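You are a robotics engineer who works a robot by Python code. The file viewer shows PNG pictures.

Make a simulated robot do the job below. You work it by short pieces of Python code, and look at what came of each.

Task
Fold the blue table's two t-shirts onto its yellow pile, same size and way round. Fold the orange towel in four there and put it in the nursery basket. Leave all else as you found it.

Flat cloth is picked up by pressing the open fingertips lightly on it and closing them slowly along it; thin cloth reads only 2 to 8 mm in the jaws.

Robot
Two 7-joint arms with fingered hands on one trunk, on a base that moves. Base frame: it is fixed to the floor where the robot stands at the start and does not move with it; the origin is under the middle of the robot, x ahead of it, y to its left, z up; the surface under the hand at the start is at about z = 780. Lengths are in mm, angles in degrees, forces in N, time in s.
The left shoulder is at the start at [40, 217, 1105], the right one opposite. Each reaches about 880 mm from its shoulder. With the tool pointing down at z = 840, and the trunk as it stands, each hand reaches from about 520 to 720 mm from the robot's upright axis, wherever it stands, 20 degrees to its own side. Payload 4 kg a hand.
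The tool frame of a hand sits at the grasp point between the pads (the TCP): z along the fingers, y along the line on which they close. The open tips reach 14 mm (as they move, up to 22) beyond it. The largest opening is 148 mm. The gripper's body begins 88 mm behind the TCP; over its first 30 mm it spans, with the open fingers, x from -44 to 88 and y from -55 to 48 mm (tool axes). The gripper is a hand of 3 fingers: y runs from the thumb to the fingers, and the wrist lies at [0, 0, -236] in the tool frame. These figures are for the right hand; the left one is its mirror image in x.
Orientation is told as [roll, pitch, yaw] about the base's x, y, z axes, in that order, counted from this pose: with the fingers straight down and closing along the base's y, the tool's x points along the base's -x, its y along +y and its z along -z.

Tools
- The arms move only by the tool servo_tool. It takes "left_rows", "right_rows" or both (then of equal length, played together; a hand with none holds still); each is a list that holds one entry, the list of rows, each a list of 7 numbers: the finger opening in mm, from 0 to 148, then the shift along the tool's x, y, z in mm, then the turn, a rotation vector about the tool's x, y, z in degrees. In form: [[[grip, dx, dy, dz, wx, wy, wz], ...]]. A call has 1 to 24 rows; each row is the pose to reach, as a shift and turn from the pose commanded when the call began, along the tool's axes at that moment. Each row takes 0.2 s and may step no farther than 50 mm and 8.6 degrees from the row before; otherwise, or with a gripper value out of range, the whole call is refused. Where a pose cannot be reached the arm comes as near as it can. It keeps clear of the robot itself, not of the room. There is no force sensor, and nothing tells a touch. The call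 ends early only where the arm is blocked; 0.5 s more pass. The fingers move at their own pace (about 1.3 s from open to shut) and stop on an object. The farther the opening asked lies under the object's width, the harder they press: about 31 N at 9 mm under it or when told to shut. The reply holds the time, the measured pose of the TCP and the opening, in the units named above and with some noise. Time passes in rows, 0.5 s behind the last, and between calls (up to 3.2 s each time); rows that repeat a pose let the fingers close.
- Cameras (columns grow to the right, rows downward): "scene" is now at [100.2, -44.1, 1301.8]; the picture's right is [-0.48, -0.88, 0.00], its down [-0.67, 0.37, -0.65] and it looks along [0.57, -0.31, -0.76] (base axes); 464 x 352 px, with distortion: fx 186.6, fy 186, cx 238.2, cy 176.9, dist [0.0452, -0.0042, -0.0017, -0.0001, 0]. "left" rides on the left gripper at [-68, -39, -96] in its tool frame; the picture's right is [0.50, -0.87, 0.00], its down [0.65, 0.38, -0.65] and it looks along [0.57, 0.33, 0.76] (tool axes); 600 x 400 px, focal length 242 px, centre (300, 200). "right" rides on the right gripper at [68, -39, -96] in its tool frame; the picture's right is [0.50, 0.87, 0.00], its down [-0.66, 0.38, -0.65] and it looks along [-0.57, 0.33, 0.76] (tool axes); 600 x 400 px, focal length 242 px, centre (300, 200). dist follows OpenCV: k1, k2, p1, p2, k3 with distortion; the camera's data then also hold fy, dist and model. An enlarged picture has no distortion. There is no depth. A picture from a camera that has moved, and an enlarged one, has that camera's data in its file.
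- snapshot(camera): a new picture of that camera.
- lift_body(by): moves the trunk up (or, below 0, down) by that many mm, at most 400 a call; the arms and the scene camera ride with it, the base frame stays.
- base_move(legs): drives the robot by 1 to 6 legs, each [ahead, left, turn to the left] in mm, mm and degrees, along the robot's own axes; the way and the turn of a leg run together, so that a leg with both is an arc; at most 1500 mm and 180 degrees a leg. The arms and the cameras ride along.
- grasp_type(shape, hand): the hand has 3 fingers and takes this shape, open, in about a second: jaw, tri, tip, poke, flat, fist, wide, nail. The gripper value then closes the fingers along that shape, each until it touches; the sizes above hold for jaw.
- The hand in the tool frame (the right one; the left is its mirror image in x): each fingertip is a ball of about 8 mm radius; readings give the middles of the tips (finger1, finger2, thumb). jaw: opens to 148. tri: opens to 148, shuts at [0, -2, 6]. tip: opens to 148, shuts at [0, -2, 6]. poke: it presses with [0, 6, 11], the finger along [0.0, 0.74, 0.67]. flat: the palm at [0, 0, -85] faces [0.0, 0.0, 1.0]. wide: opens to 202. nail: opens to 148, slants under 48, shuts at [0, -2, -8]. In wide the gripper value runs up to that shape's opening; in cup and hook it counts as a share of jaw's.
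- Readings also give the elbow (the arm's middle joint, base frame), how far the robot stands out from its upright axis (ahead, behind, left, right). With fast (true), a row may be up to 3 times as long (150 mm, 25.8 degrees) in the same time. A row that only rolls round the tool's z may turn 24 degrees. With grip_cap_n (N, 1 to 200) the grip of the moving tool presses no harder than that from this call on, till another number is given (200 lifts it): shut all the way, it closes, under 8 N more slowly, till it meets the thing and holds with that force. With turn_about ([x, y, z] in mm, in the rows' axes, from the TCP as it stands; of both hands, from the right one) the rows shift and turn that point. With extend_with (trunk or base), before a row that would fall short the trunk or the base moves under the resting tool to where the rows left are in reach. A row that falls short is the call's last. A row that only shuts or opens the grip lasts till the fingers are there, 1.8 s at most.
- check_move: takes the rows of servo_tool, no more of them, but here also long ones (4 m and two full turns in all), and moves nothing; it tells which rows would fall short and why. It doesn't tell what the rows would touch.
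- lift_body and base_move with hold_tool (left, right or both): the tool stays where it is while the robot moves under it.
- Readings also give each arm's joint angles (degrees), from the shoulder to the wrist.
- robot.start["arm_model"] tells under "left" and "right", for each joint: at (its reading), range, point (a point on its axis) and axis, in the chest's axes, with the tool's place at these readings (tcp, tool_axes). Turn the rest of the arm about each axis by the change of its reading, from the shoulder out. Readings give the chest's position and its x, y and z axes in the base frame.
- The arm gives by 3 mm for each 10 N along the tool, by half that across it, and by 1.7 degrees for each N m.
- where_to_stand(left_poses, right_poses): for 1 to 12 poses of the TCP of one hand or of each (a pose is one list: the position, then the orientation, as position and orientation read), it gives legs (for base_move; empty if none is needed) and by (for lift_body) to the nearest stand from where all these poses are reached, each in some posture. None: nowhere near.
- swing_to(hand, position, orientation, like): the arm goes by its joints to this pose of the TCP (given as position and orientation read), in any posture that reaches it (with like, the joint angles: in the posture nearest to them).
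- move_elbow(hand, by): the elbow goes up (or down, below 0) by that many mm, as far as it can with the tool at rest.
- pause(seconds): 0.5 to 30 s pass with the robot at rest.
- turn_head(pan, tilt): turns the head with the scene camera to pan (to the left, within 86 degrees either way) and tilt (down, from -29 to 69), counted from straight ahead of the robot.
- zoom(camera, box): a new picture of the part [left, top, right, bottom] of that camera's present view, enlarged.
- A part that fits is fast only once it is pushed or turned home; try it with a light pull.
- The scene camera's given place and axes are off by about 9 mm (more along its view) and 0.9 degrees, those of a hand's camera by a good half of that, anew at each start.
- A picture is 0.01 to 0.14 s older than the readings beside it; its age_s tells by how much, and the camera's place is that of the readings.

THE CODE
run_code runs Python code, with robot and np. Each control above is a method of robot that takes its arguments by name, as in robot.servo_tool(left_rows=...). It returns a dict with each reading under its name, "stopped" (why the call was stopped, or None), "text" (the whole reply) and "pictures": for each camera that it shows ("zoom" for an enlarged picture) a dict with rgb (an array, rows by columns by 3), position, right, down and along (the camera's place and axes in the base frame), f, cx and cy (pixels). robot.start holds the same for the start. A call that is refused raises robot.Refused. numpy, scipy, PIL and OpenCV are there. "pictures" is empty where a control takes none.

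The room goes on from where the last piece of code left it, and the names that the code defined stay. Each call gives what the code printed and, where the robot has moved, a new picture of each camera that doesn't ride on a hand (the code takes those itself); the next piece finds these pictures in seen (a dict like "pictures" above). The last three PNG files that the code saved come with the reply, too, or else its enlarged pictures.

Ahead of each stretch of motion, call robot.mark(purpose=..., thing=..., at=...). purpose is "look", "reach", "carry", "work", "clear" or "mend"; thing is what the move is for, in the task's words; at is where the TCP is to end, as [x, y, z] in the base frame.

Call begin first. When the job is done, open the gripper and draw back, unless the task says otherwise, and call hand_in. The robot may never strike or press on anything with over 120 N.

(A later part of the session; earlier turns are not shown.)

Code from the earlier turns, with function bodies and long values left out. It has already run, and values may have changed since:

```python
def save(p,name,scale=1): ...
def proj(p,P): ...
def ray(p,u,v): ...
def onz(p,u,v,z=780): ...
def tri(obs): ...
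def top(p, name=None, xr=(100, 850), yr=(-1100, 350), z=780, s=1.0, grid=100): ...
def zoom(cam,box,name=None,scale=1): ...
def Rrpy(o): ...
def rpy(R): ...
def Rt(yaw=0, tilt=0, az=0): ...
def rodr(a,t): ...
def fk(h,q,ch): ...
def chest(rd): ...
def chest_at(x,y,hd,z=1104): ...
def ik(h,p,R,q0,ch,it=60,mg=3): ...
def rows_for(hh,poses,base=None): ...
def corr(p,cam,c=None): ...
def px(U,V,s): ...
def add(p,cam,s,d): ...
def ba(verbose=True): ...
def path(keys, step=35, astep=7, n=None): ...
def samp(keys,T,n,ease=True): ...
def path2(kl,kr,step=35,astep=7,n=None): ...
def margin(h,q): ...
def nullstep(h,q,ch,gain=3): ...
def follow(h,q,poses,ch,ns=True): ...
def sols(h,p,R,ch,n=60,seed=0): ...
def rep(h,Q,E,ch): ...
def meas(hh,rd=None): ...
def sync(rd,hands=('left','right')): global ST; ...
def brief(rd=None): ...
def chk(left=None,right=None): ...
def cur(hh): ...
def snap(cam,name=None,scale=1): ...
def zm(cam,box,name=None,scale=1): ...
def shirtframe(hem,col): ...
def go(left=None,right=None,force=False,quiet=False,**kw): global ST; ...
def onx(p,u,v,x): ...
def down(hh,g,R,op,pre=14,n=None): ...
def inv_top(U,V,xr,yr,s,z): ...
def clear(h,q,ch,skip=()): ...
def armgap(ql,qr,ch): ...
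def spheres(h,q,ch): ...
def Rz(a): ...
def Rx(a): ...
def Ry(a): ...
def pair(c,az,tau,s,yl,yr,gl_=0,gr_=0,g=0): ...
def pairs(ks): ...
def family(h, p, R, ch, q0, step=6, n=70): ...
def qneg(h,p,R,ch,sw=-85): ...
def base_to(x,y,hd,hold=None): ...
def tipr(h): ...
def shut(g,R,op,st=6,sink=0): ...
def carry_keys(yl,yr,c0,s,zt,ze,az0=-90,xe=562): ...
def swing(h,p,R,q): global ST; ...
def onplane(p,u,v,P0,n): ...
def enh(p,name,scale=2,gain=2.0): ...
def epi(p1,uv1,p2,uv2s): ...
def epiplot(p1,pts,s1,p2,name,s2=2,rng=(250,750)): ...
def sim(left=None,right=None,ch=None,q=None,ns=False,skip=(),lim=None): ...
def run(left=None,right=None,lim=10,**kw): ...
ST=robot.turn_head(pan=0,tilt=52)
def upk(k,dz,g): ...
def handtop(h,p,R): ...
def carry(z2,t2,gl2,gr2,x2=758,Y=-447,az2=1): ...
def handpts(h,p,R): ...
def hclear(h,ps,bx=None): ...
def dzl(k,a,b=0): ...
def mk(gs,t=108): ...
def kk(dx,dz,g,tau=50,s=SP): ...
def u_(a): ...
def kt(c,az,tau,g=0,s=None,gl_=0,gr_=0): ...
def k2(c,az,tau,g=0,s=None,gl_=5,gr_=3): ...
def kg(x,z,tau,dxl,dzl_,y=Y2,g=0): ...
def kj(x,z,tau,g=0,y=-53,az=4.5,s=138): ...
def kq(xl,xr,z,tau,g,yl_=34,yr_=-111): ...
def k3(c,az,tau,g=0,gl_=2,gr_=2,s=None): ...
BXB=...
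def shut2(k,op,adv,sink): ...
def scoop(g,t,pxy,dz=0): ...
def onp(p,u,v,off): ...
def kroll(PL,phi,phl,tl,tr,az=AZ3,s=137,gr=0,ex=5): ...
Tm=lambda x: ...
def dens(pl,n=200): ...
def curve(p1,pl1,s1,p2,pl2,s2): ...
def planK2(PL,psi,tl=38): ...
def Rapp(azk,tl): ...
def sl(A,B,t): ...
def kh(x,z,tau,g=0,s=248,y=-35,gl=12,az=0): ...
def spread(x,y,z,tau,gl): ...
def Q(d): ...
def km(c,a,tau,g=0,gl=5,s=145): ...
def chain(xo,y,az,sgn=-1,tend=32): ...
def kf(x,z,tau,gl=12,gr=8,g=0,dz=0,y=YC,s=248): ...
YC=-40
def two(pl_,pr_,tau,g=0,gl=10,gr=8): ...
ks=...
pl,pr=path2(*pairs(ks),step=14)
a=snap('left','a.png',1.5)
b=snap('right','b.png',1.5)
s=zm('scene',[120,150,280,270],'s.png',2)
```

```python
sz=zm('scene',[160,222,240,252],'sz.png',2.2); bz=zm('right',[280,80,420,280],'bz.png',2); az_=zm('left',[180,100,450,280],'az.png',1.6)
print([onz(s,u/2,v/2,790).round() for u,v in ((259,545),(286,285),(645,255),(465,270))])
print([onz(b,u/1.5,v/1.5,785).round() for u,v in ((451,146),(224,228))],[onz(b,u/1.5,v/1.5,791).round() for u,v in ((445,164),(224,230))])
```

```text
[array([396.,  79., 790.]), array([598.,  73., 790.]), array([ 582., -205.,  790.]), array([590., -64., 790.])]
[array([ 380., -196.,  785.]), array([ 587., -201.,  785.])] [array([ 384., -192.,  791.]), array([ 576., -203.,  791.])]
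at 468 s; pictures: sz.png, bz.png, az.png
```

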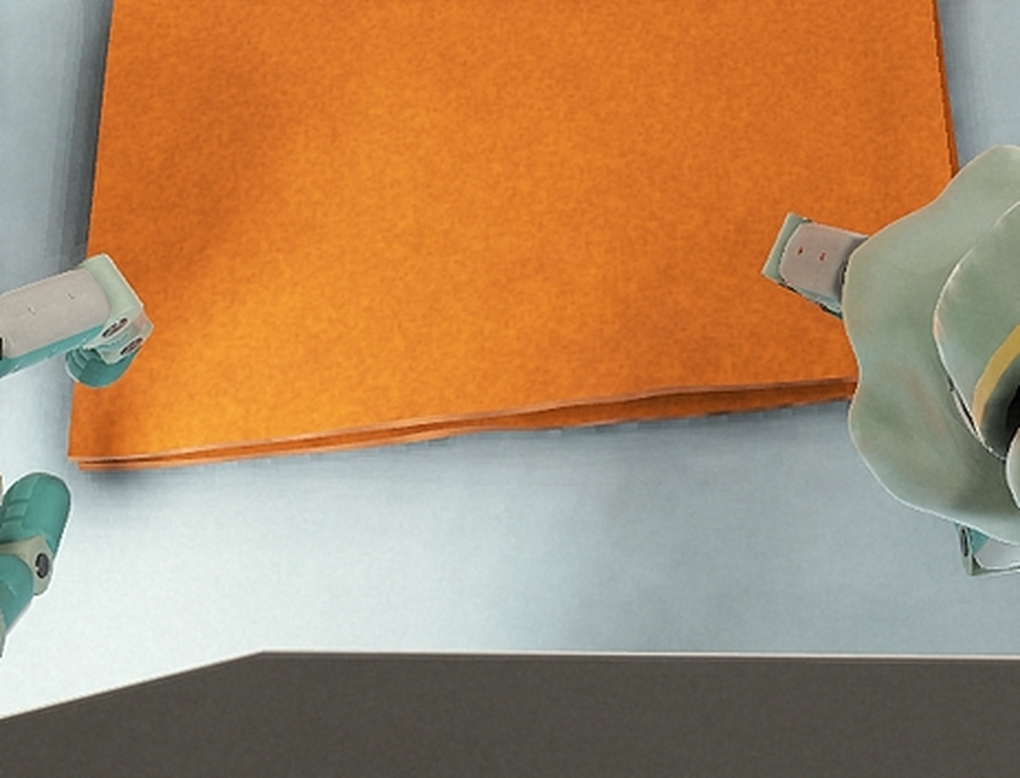

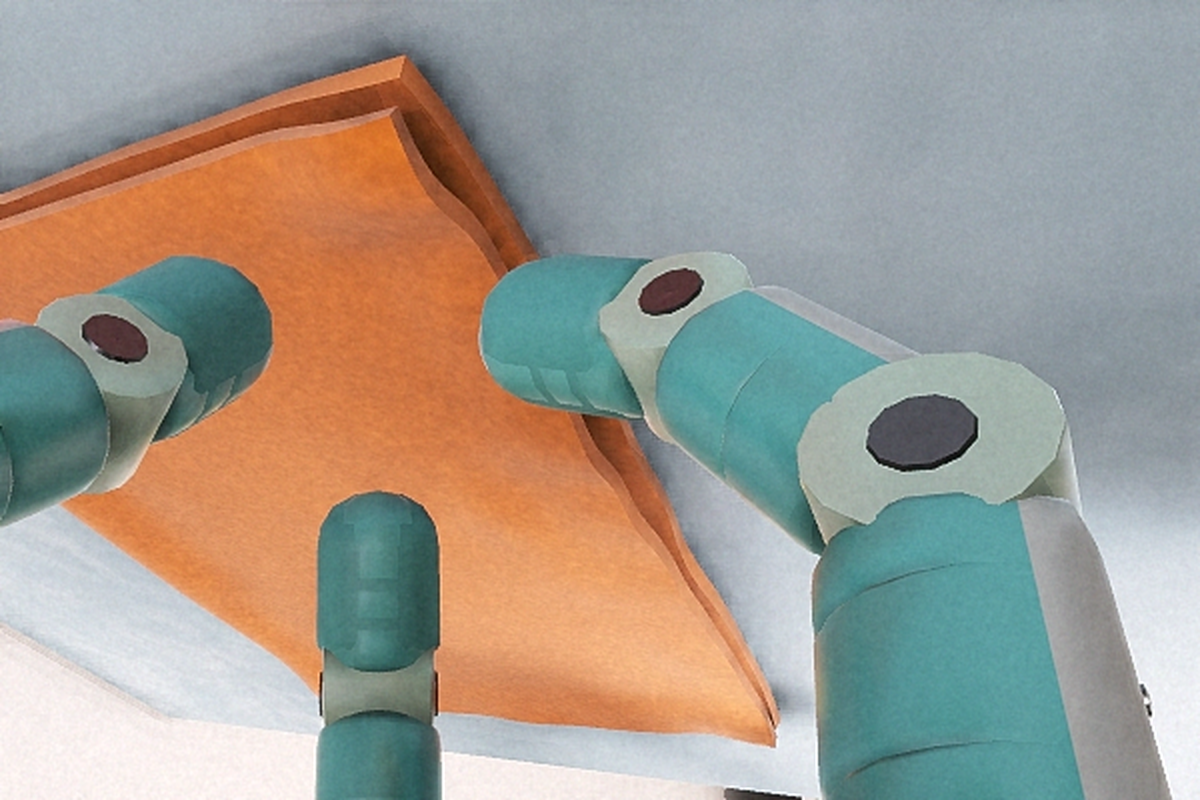

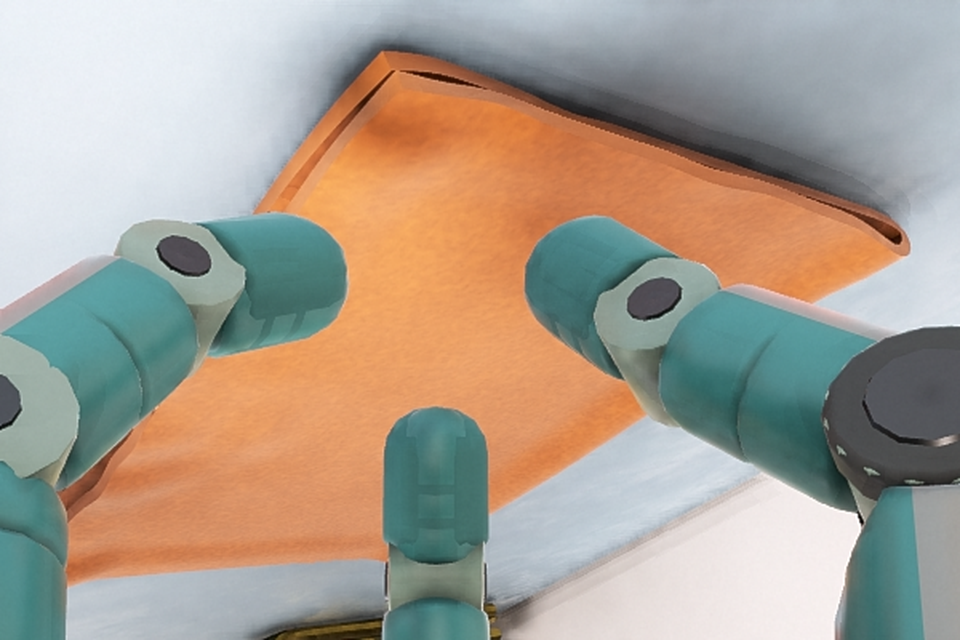

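```python
print('bottom',[onz(sz,u/2.2,v/2.2,781).round(1).tolist() for u,v in ((76,470),(440,438),(500,432),(580,427),(660,420),(800,403))])
print('top',[onz(sz,u/2.2,v/2.2,790).round(1).tolist() for u,v in ((70,455),(440,417),(500,411),(580,402),(660,390),(800,378))])
print('b bottom',[onz(bz,u/2,v/2,780.5).round(1).tolist() for u,v in ((406,55),(630,420),(660,485),(690,550),(778,720))])
print('b top',[onz(bz,u/2,v/2,790).round(1).tolist() for u,v in ((391,115),(580,440),(610,495),(650,550),(775,745))])
print('fold',tri([(s,286/2,285/2),(az_,908/1.6,253/1.6)]),tri([(s,645/2,255/2),(b,221/1.5,229/1.5)]))
```

```text
bottom [[395.5, 79.5, 781.0], [387.9, -30.0, 781.0], [386.9, -48.3, 781.0], [384.5, -72.7, 781.0], [382.8, -97.2, 781.0], [381.3, -140.5, 781.0]]
top [[396.9, 78.8, 790.0], [391.0, -31.6, 790.0], [389.9, -49.8, 790.0], [388.9, -74.1, 790.0], [388.8, -98.6, 790.0], [385.7, -141.5, 790.0]]
b bottom [[381.3, -195.3, 780.5], [382.9, -94.0, 780.5], [385.8, -66.4, 780.5], [389.3, -33.4, 780.5], [399.1, 92.9, 780.5]]
b top [[383.4, -191.7, 790.0], [390.6, -100.9, 790.0], [392.9, -77.6, 790.0], [392.9, -50.4, 790.0], [399.3, 93.0, 790.0]]
fold (array([595.2,  72.4, 794.9]), array([0.6, 0.6])) (array([ 582.4, -204.2,  789.1]), array([0.8, 0.8]))
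at 468 s; pictures: none, as the robot has not moved
```

```python
A=np.array([386,-59.5,0]); B=np.array([590,-65.5,0]); um=(B-A)/np.linalg.norm(B-A); A0=np.degrees(np.arctan2(um[1],um[0]))-90
RLm,RRm=km((0,0,0),A0,0,gl=9)[0][1],km((0,0,0),A0,0,gl=9)[1][1]
GR=A+um*19.5+[0,0,798]; GL=B-um*18+[0,0,798]
L0=cur('left'); R0=cur('right')
kl=[L0,(np.array([470,55,868.]),sl(L0[1],RLm,.35),36),(np.array([556,-20,858.]),sl(L0[1],RLm,.78),42),(GL+[0,0,30],RLm,44),(GL+[0,0,13],RLm,44)]
kr=[R0,(np.array([385,-150,862.]),sl(R0[1],RRm,.35),36),(np.array([401,-90,852.]),sl(R0[1],RRm,.78),43),(GR+[0,0,30],RRm,46),(GR+[0,0,13],RRm,46)]
pl,pr=path2(kl,kr,step=28,astep=7.5)
for dz in (6,1.5,0):
    pl.append((GL+[0,0,dz],RLm,44)); pr.append((GR+[0,0,dz],RRm,46))
print(len(pl),GL.round(1),GR.round(1),hclear('left',pl[:-4]),hclear('right',pr[:-4])); print(sim(pl,pr,skip=('table',))); print(chk(pl,pr))
```

```text
22 [572. -65. 798.] [405.5 -60.1 798. ] {'table': (33, 17, 16)} {'table': (33, 17, 16)}
  left err 0 minmargin [89. 32. 69. 17. 64. 69. 52.] elbow z 1145..1164 y 61..369 maxdq 8 clear (116, 'shelf', 1) row 17 / 22
  right err 0 minmargin [ 85.   5.  67.  29. 111.  35.  91.] elbow z 1005..1049 y -477..-234 maxdq 7 clear (104, 'wood', 8) row 5 / 22
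  gap (44, 10, 0) row 21
{'left': array([  58.,    9.,  -77.,   34.,   97.,  -90., -120.]), 'right': array([  20.,  -16.,  -49.,   73.,   36., -113.,   80.])}
every row is in reach
at 468 s; pictures: scene
```

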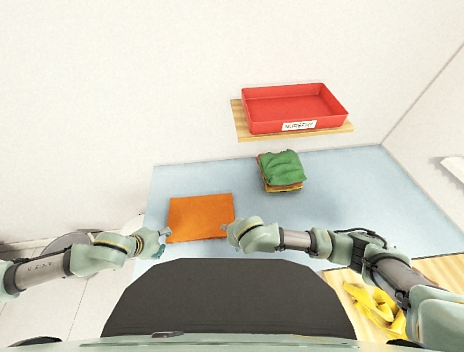

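```python
robot.mark(purpose='reach',thing='orange towel',at=GR.round().tolist())
go(pl,pr)
a=zm('left',[170,90,430,263],'a.png',1.6); b=zm('right',[170,90,430,263],'b.png',1.6); s=zm('scene',[150,170,260,255],'s.png',2)
for h in ('left','right'):
    p,R,g=cur(h); pm=np.array(ST[h+'_position']); print(h,[(pm+R@np.array(t)).round(1).tolist() for t in ST[h+'_fingertips']])
```

```text
left [572.1 -65.7 799.4] d [ 0.1 -0.7  1.4] ang 0.2 grip 43.7 q [58, 11, -77, 39, 97, -91, -118] elb [387.0, 71.1, 1145.0] tips [[-25.7, 15.2, 4.8], [25.4, 14.6, 5.8], [0.1, -30.3, 6.1]]
right [405.7 -59.9 799.6] d [0.2 0.2 1.6] ang 0.6 grip 47.2 q [31, -10, -67, 74, 53, -110, 94] elb [207.0, -290.0, 1037.0] tips [[27.4, 15.9, 4.8], [-26.5, 16.7, 6.6], [-0.4, -31.2, 6.8]]
t 473.5 base [-2.3, -128.4, -9.6] chest z 1333.8 stopped None
left [[557.1, -39.5, 797.0], [556.0, -90.6, 796.0], [601.1, -66.7, 788.6]]
right [[423.0, -33.0, 797.3], [422.4, -86.9, 795.7], [375.9, -59.4, 788.0]]
at 474 s; pictures: scene, a.png, b.png, s.png
```

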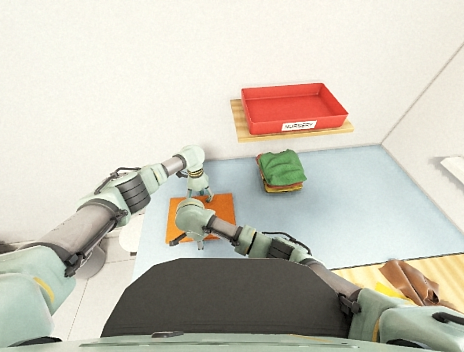

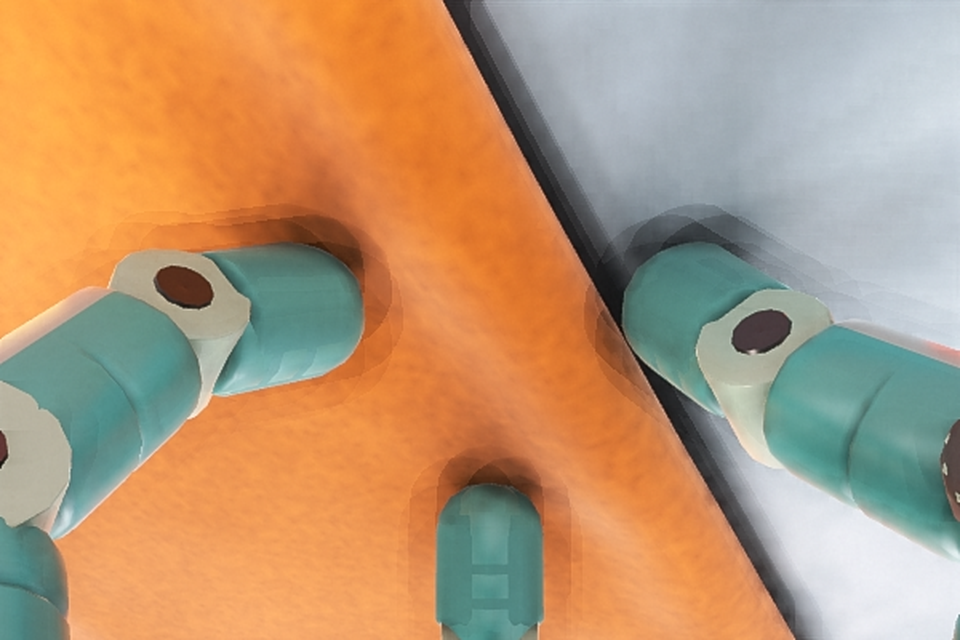

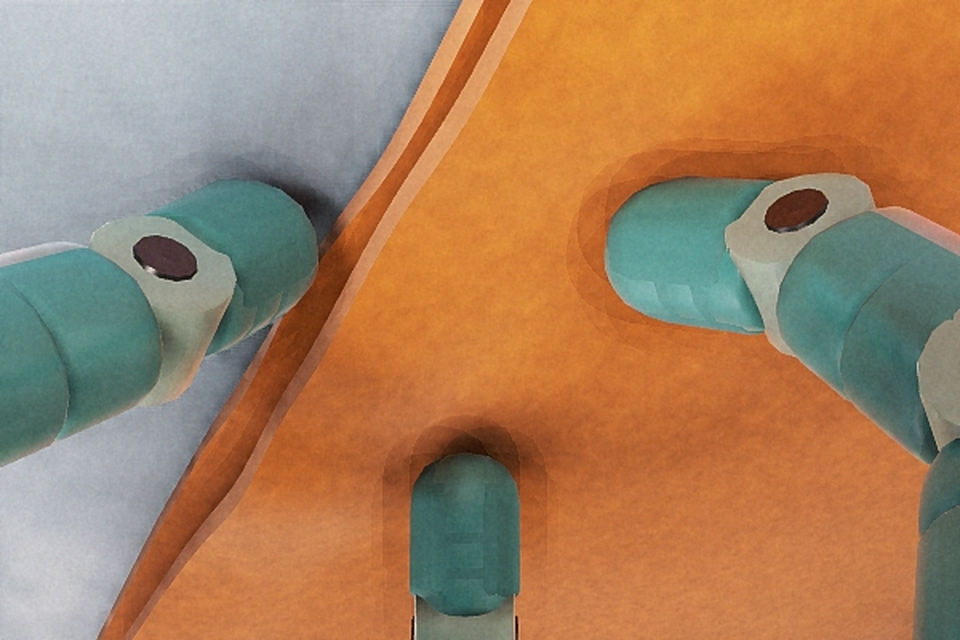

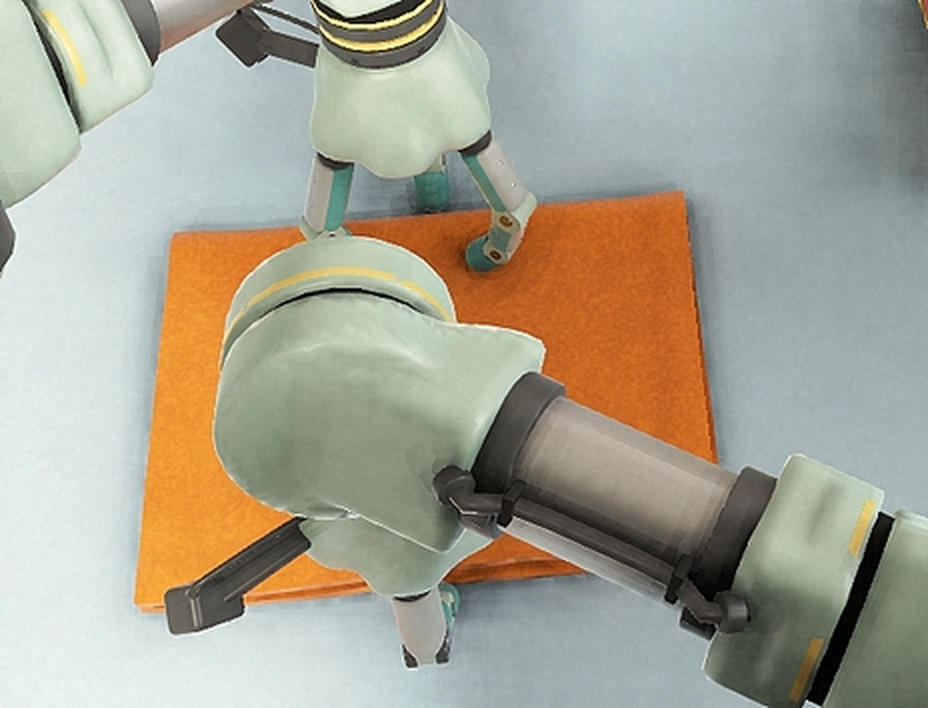

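```python
def cl(f):
    gR=46*(1-f); gL=44*(1-f); sink=1.5*min(1,f*8)+4.2*f
    return (GL-um*7*f-[0,0,sink],RLm,gL),(GR+um*9.5*f-[0,0,sink],RRm,gR)
pl,pr=pairs([cl(f) for f in (.11,.22,.33,.44,.55)])
robot.mark(purpose='reach',thing='orange towel',at=cl(1)[1][0].round().tolist())
go(pl,pr)
a=zm('left',[170,90,430,263],'a.png',1.6); b=zm('right',[170,90,430,263],'b.png',1.6); s=zm('scene',[150,170,260,255],'s.png',2)
for h in ('left','right'):
    p,R,g=cur(h); pm=np.array(ST[h+'_position']); print(h,[(pm+R@np.array(t)).round(1).tolist() for t in ST[h+'_fingertips']])
```

```text
left [569.6 -66.4 797.3] d [ 1.4 -1.5  3.1] ang 0.4 grip 20.8 q [57, 11, -77, 40, 96, -91, -117] elb [386.0, 72.0, 1143.0] tips [[-7.8, 3.4, 1.2], [7.2, 4.8, 1.0], [-0.3, -10.6, 3.2]]
right [410.4 -60.2 797.2] d [-0.3  0.   3. ] ang 0.5 grip 18.9 q [32, -10, -67, 73, 52, -108, 93] elb [210.0, -290.0, 1038.0] tips [[10.0, 4.7, 2.6], [-9.2, 4.6, 1.7], [0.2, -12.0, 4.5]]
t 475.1 base [-2.3, -128.4, -9.6] chest z 1333.9 stopped None
left [[566.3, -58.5, 796.6], [564.5, -73.5, 797.1], [579.6, -66.4, 792.5]]
right [[415.7, -50.4, 795.4], [414.9, -69.5, 796.2], [399.3, -59.7, 790.9]]
at 475 s; pictures: scene, a.png, b.png, s.png
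```

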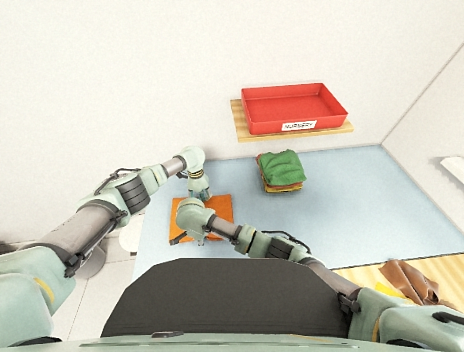

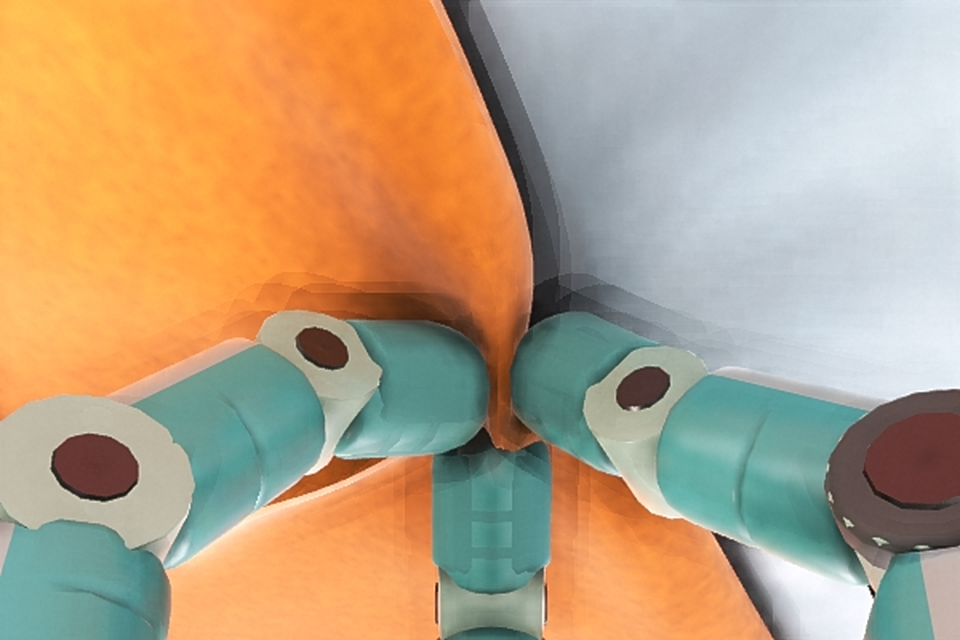

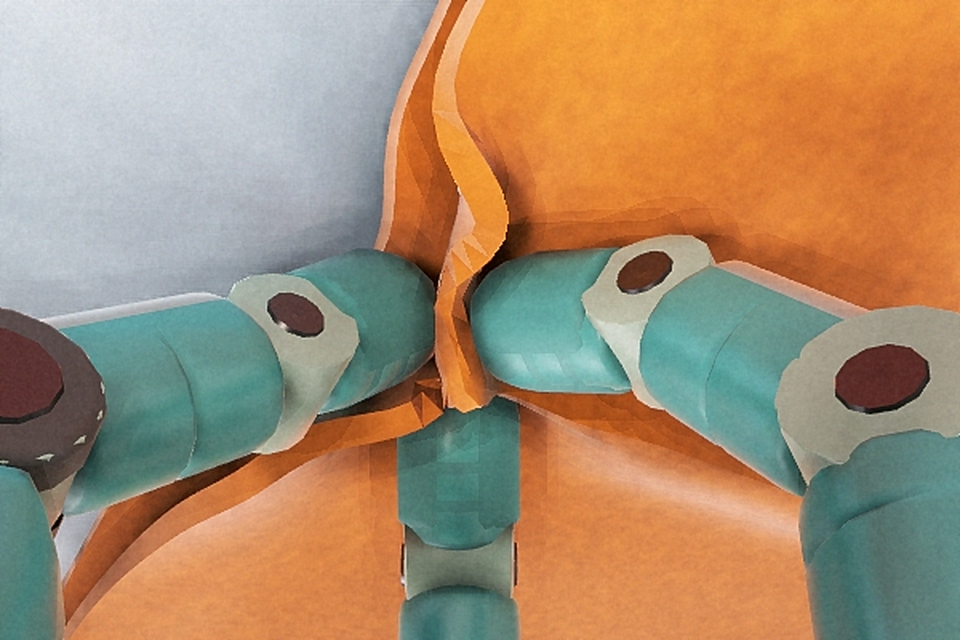

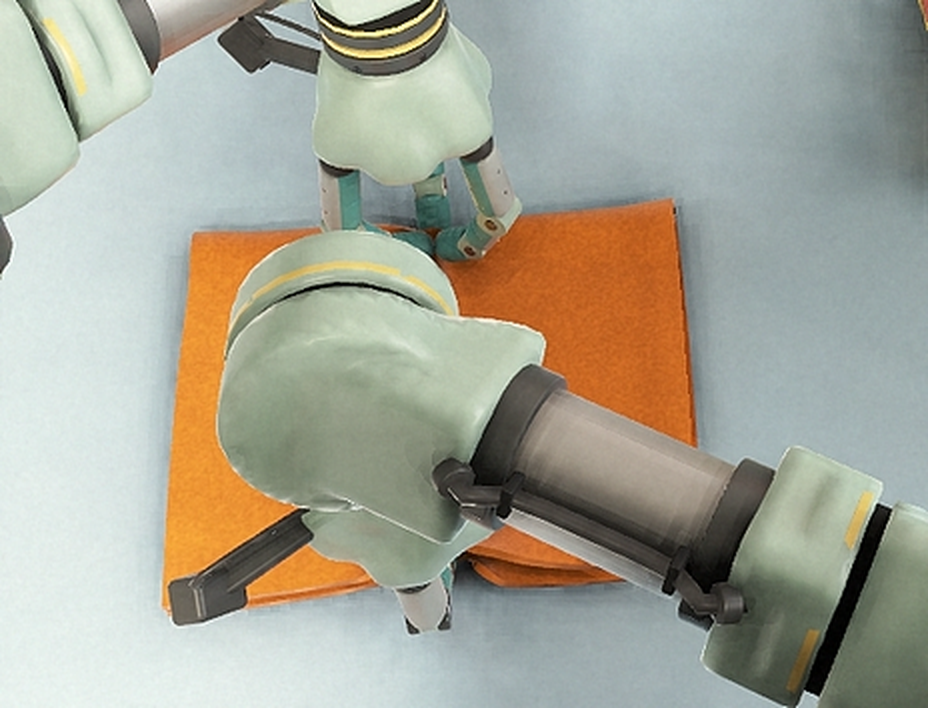

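```python
b2=zm('right',[240,110,350,220],'b2.png',2); s2=zm('scene',[185,228,225,248],'s2.png',2)
print([onz(b,u/1.6,v/1.6,782).round().tolist() for u,v in ((440,0),(400,90),(385,160),(376,245),(75,580))])
print([onz(s,u/2,v/2,785).round().tolist() for u,v in ((163,610),(192,235),(673,200),(370,590),(500,586),(470,568))])
```

```text
[[390.0, -22.0, 782.0], [390.0, -34.0, 782.0], [392.0, -43.0, 782.0], [396.0, -55.0, 782.0], [375.0, -144.0, 782.0]]
[[393.0, 67.0, 785.0], [600.0, 65.0, 785.0], [581.0, -199.0, 785.0], [387.0, -28.0, 785.0], [379.0, -89.0, 785.0], [390.0, -75.0, 785.0]]
at 475 s; pictures: b2.png, s2.png
```

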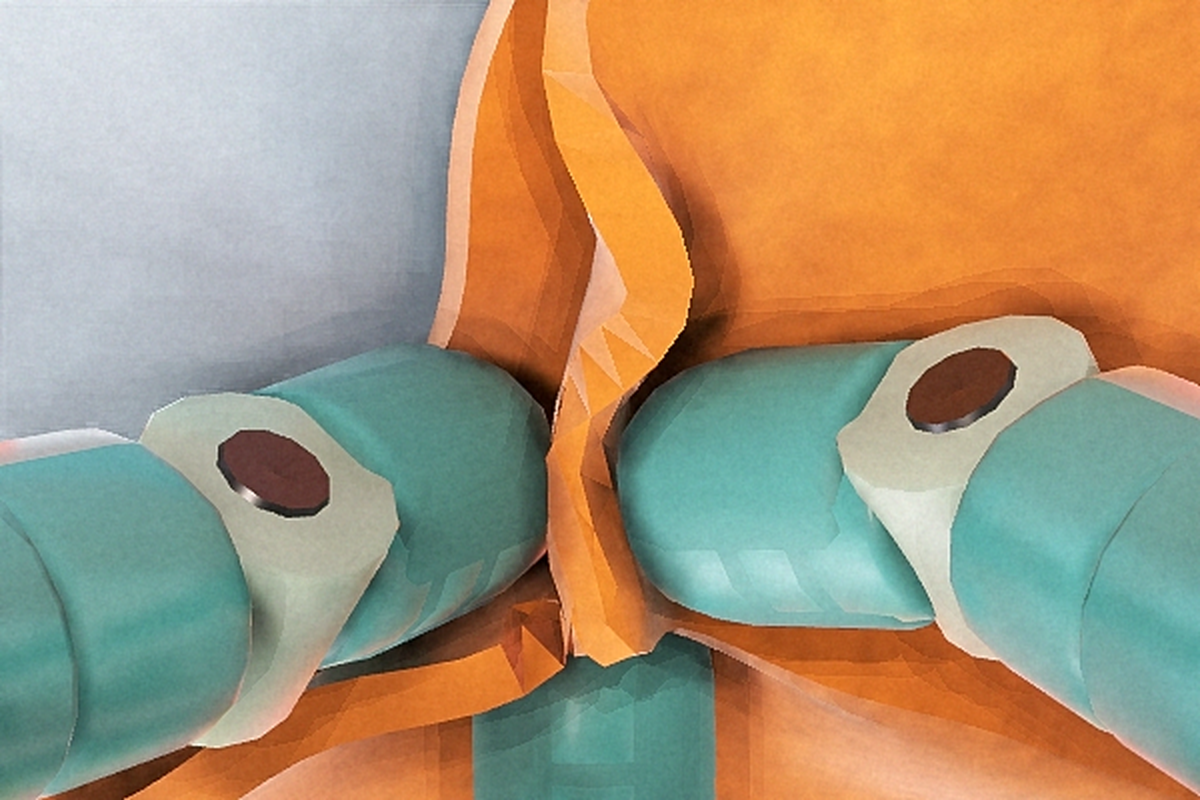

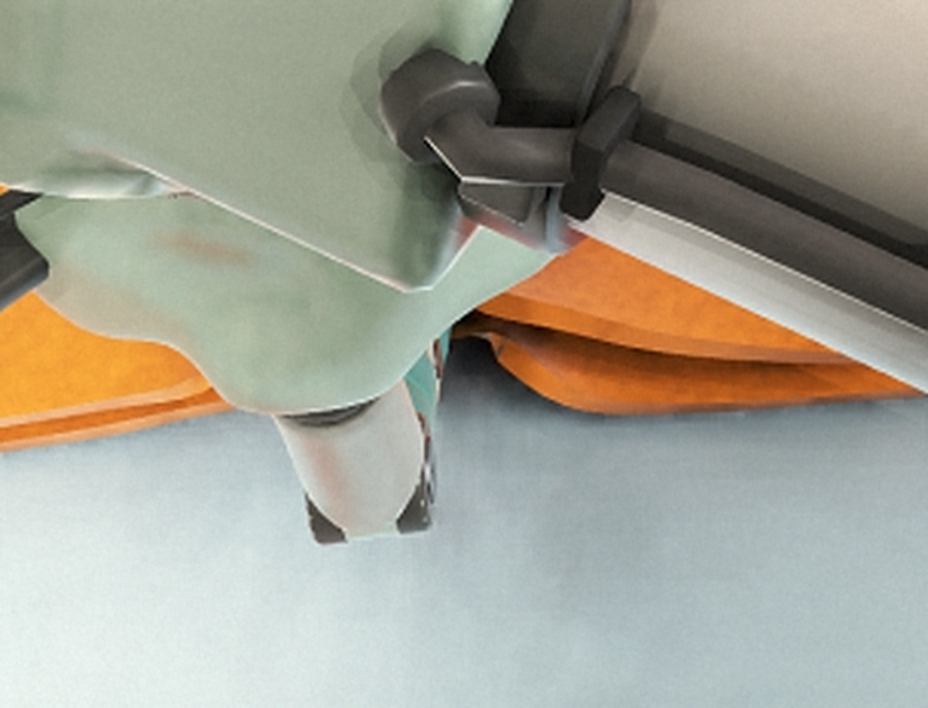

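```python
l,r=cur('left'),cur('right')
pl=[];pr=[]
for g,sh,dz in ((15,1,-.5),(9,2,-1),(3,2.5,-1),(0,2.5,-1),(0,2.5,-1),(0,2.5,4),(0,2,12),(0,1,21),(0,0,31),(0,-1,38)):
    pl.append((l[0]-um*sh+[0,0,dz],RLm,g)); pr.append((r[0]+um*sh+[0,0,dz],RRm,g))
robot.mark(purpose='work',thing='orange towel',at=pr[-1][0].round().tolist())
go(pl,pr); print(tipr('left'),tipr('right'))
a=zm('left',[150,20,450,260],'a.png',1.6); b=zm('right',[150,20,450,260],'b.png',1.6); s=zm('scene',[150,170,260,255],'s.png',2)
```

```text
left [568.2 -65.  833.6] d [-1.  -0.1  1.4] ang 0.2 grip 16.0 q [59, 16, -77, 52, 99, -97, -108] elb [393.0, 101.0, 1156.0] tips [[-6.3, 4.2, 2.6], [6.8, 4.0, 1.9], [0.1, -10.4, 3.2]]
right [409.5 -60.3 832.8] d [-0.2 -0.1  0.6] ang 0.4 grip 18.5 q [31, -10, -64, 80, 57, -119, 98] elb [209.0, -289.0, 1038.0] tips [[9.3, 4.7, 2.0], [-9.3, 3.6, 2.0], [0.5, -11.4, 2.5]]
t 478.8 base [-2.3, -128.4, -9.6] chest z 1333.8 stopped None
15.0 18.3
at 481 s; pictures: scene, a.png, b.png, s.png
```

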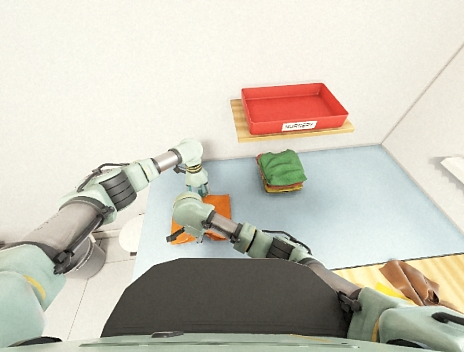

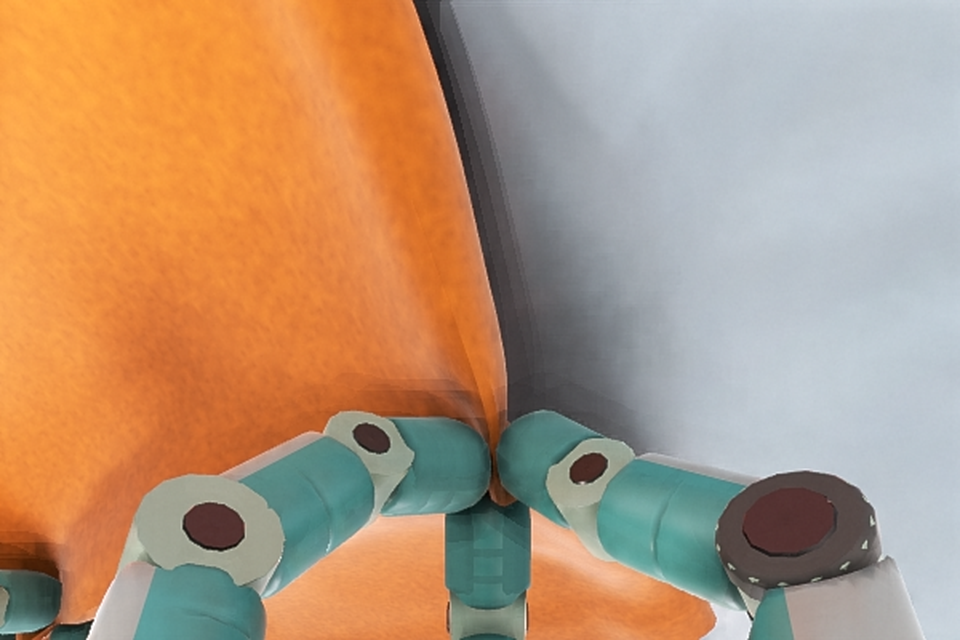

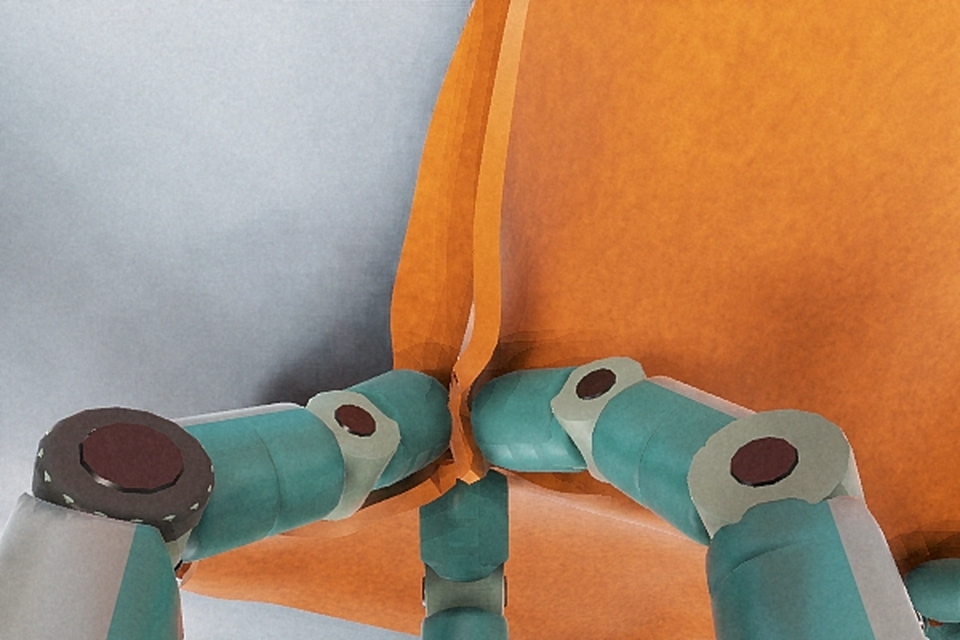

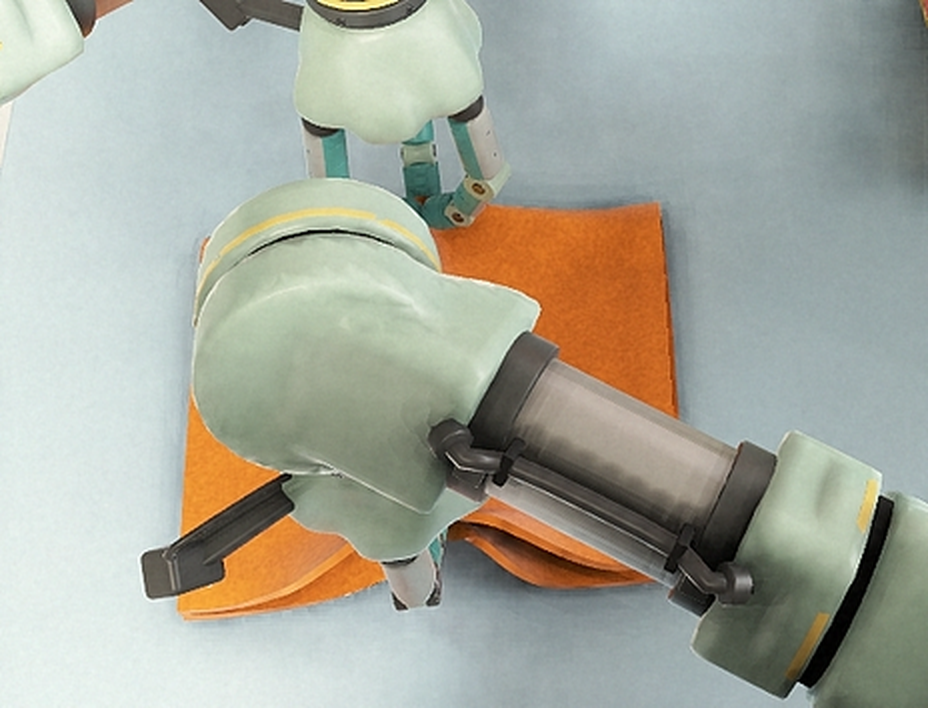

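```python
b2=zm('right',[240,110,350,220],'b2.png',2); s2=zm('scene',[175,222,235,252],'s2.png',2)
for P in ((397,-72,790),(397,-72,810),(397,-72,826),(390,-90,785),(390,-30,785)): print(P,(proj(s2,P)*2).round())
```

```text
(397, -72, 790) [463. 344.]
(397, -72, 810) [452. 314.]
(397, -72, 826) [443. 290.]
(390, -90, 785) [537. 366.]
(390, -30, 785) [300. 403.]
at 485 s; pictures: b2.png, s2.png
```

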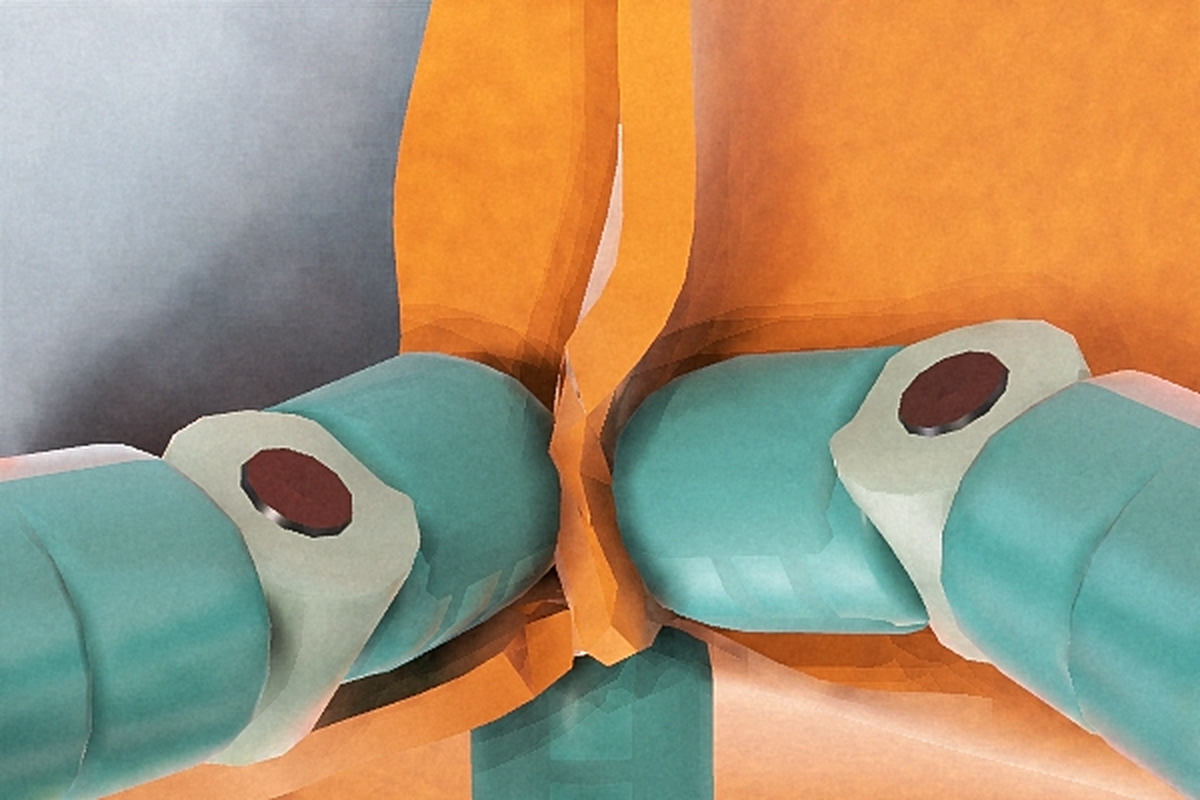

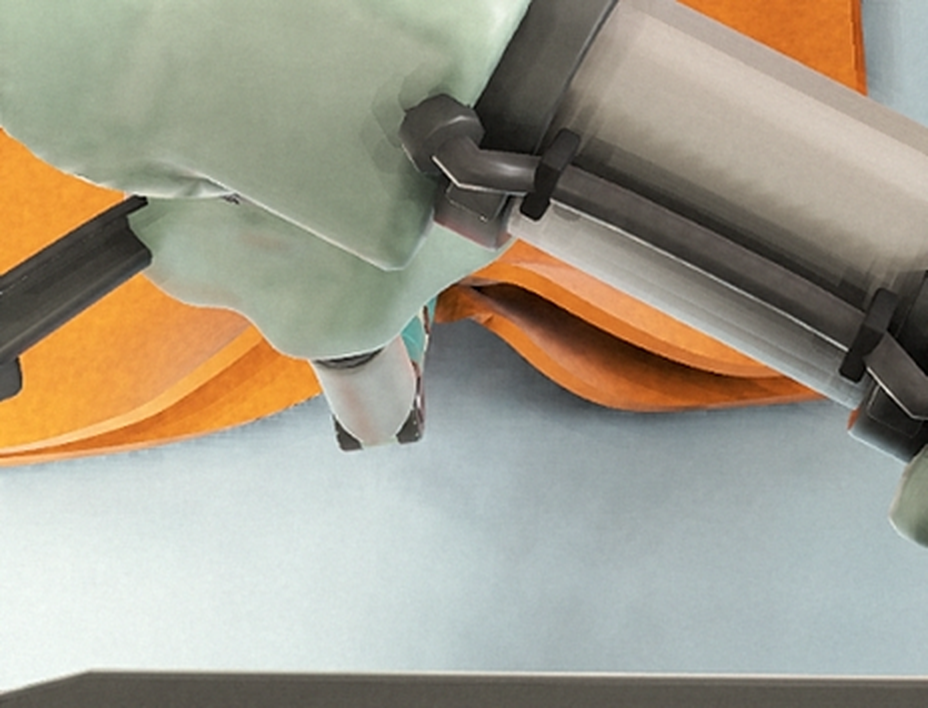

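```python
L0,R0=cur('left'),cur('right'); SPm=float(np.linalg.norm(L0[0]-R0[0])); C0=(L0[0]+R0[0])/2; print(SPm,C0)
def k4(c,az,tau,gl=9,gr=9,g=0,s=None,yl=180,yr=0): return pair(c,az,tau,s or SPm-2,yl,yr,gl,gr,g)
ksA=[(L0,R0),k4(C0+[0,0,45],A0+2,0,7,13),k4(C0+[3,-2,88],A0+14,4,5,18),k4(C0+[12,-8,108],A0+45,12,6,18),k4((515,-82,942),-12,20,9,12),k4((520,-85,938),0,22,9,9)]
ksB=[ksA[-1],k4((512,-85,915),0,23),k4((470,-85,872),0,25),k4((430,-85,835),0,27),k4((402,-85,814),0,28)]
ksC=[ksB[-1],k4((445,-85,860),0,26),k4((485,-90,940),0,24),k4((480,-100,1150),0,25),k4((500,-220,1290),0,45,12,6),k4((610,-350,1335),0,56,20,-4),k4((700,-415,1325),0,60,24,-6),k4((744,-428,1295),0,60,25,-6)]
ksD=[ksC[-1],k4((744,-428,1266),0,57,25,-6),k4((708,-428,1235),0,47,24,-5),k4((665,-428,1202),0,34,23,-3),k4((630,-428,1183),0,24,22,-2)]
q=None
for nm,ks in (('A',ksA),('B',ksB),('C',ksC),('D',ksD)):
    pl,pr=path2(*pairs(ks)); print(nm,len(pl)); q=Q(sim(pl,pr,q=q,skip=('table','basket','shelf') if nm=='D' else ('table',))); print('  ',q)
    print('  ',hclear('left',pl,BXB),hclear('right',pr,BXB),hclear('right',pr))
l_,r_=pairs(ksA[1:]+ksB[1:]+ksC[1:]+ksD[1:]); print(chk(l_,r_))
```

```text
159.51321622033936 [489.43687865 -62.54226114 832.19      ]
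A 16
  left err 0 minmargin [106.  40.  70.  29.  60.  62.  67.] elbow z 1162..1195 y 111..295 maxdq 11 clear (116, 'shelf', 1) row 0 / 16
  right err 0 minmargin [97. 13. 79. 39. 94. 25. 69.] elbow z 1038..1113 y -432..-288 maxdq 9 clear (74, 'shelf', 4) row 15 / 16
  gap (59, 10, 0) row 0
   {'left': array([ 51.,  47., -73., 115.,  69., -90.,  11.]), 'right': array([  51.,   11.,  -68.,   94.,   68., -101.,    0.])}
   {} {} {}
B 6
  left err 0 minmargin [ 93.  68.  68.  25. 100.  76. 150.] elbow z 1088..1158 y 290..297 maxdq 8 clear (226, 'shelf', 4) row 0 / 6
  right err 0 minmargin [ 96.  34.  69.  41. 100.  66. 167.] elbow z 1030..1101 y -453..-432 maxdq 6 clear (89, 'shelf', 4) row 0 / 6
  gap (71, 5, 5) row 0
   {'left': array([ 27.,  45., -79., 119.,  31., -83.,  22.]), 'right': array([ 30.,  17., -78., 103.,  37., -88.,   5.])}
   {} {} {'table': (19, 5, 4)}
C 28
  left err 0 minmargin [ 70.  20.  69.   8.  53.  36. 116.] elbow z 1095..1400 y -18..298 maxdq 9 clear (48, 'wall', 6) row 27 / 28
  right err 0 minmargin [ 86.  37.  70.  18.  55.  33. 122.] elbow z 1037..1315 y -573..-446 maxdq 9 clear (49, 'wall', 6) row 27 / 28
  gap (69, 5, 5) row 20
   {'left': array([ 85.,  -3., -64.,  59.,  51., -70., -15.]), 'right': array([ 73.,  23., -33.,  71.,  54., -84., -50.])}
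   {} {} {'table': (31, 0, 4)}
D 7
  left err 0 minmargin [ 86.  19.  83.  56.  81.  64. 157.] elbow z 1287..1309 y -27..-19 maxdq 8 clear (48, 'wall', 6) row 0 / 7
  right err 0 minmargin [ 98.  46. 112.  68.  73.  36. 122.] elbow z 1245..1253 y -542..-524 maxdq 10 clear (49, 'wall', 6) row 0 / 7
  gap (71, 5, 5) row 0
   {'left': array([  80.,   -4.,  -59.,   63.,   83., -100.,    3.]), 'right': array([  72.,   26.,  -35.,   73.,   91., -128.,  -31.])}
   {'front': (13, 6, 9), 'leftw': (9, 6, 14)} {'front': (10, 6, 2), 'rightw': (34, 6, 14)} {}
every row is in reach
at 489 s; pictures: scene
```

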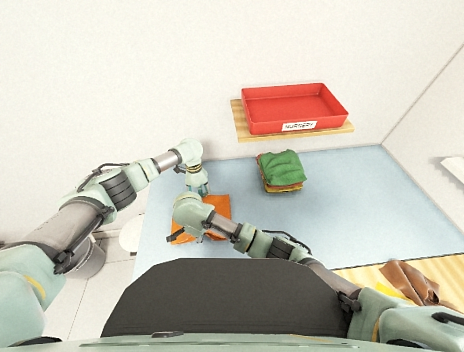

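```python
pl,pr=path2(*pairs(ksA),step=24,astep=6)
print(len(pl),[round(float(np.linalg.norm(x[0]-y[0]))) for x,y in zip(pl,pr)])
# keep the span constant between the keys
def span(pl,pr,s):
    ol,or_=[],[]
    for x,y in zip(pl,pr):
        c=(x[0]+y[0])/2; d=(x[0]-y[0]); d=d/np.linalg.norm(d)*s/2
        ol.append((c+d,x[1],x[2])); or_.append((c-d,y[1],y[2]))
    return ol,or_
pl,pr=span(pl,pr,SPm-2)
robot.mark(purpose='work',thing='orange towel',at=pr[-1][0].round().tolist())
run(pl,pr,lim=10)
```

```text
20 [159, 158, 157, 157, 158, 157, 157, 157, 157, 157, 157, 157, 157, 157, 157, 157, 158, 157, 157, 158]
  left err 0 minmargin [106.  39.  70.  29.  59.  62.  65.] elbow z 1159..1195 y 106..295 maxdq 9 clear (116, 'shelf', 1) row 0 / 20
  right err 0 minmargin [97. 13. 79. 39. 94. 25. 70.] elbow z 1038..1112 y -431..-288 maxdq 8 clear (74, 'shelf', 4) row 19 / 20
  gap (55, 10, 0) row 0
left [518.5  -6.6 940.4] d [-1.5 -0.4  2.4] ang 0.4 grip 15.5 q [52, 48, -74, 117, 68, -89, 12] elb [328.0, 292.0, 1176.0] tips [[-8.6, 2.0, 1.1], [5.2, 6.2, 1.5], [-0.1, -10.9, 2.6]]
right [ 519.9 -164.6  938.6] d [-0.1 -0.8  0.6] ang 0.4 grip 17.0 q [51, 11, -68, 95, 68, -101, 1] elb [279.0, -436.0, 1112.0] tips [[5.9, 7.1, 1.6], [-10.8, 2.1, 2.3], [0.5, -11.4, 2.5]]
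t 494.3 base [-2.3, -128.4, -9.6] chest z 1333.3 stopped None
tips 16.0 18.1
at 494 s; pictures: scene
```

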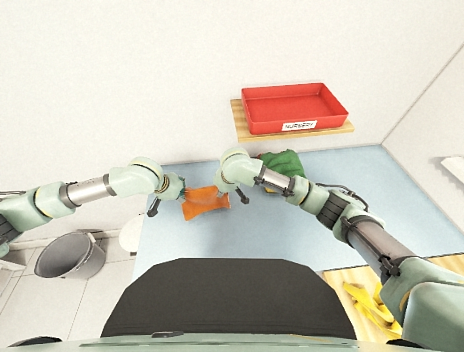

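```python
a=snap('left','a.png',1.5); b=snap('right','b.png',1.5); s=zm('scene',[150,130,280,230],'s.png',2)
```

```text
at 499 s; pictures: a.png, b.png, s.png
```

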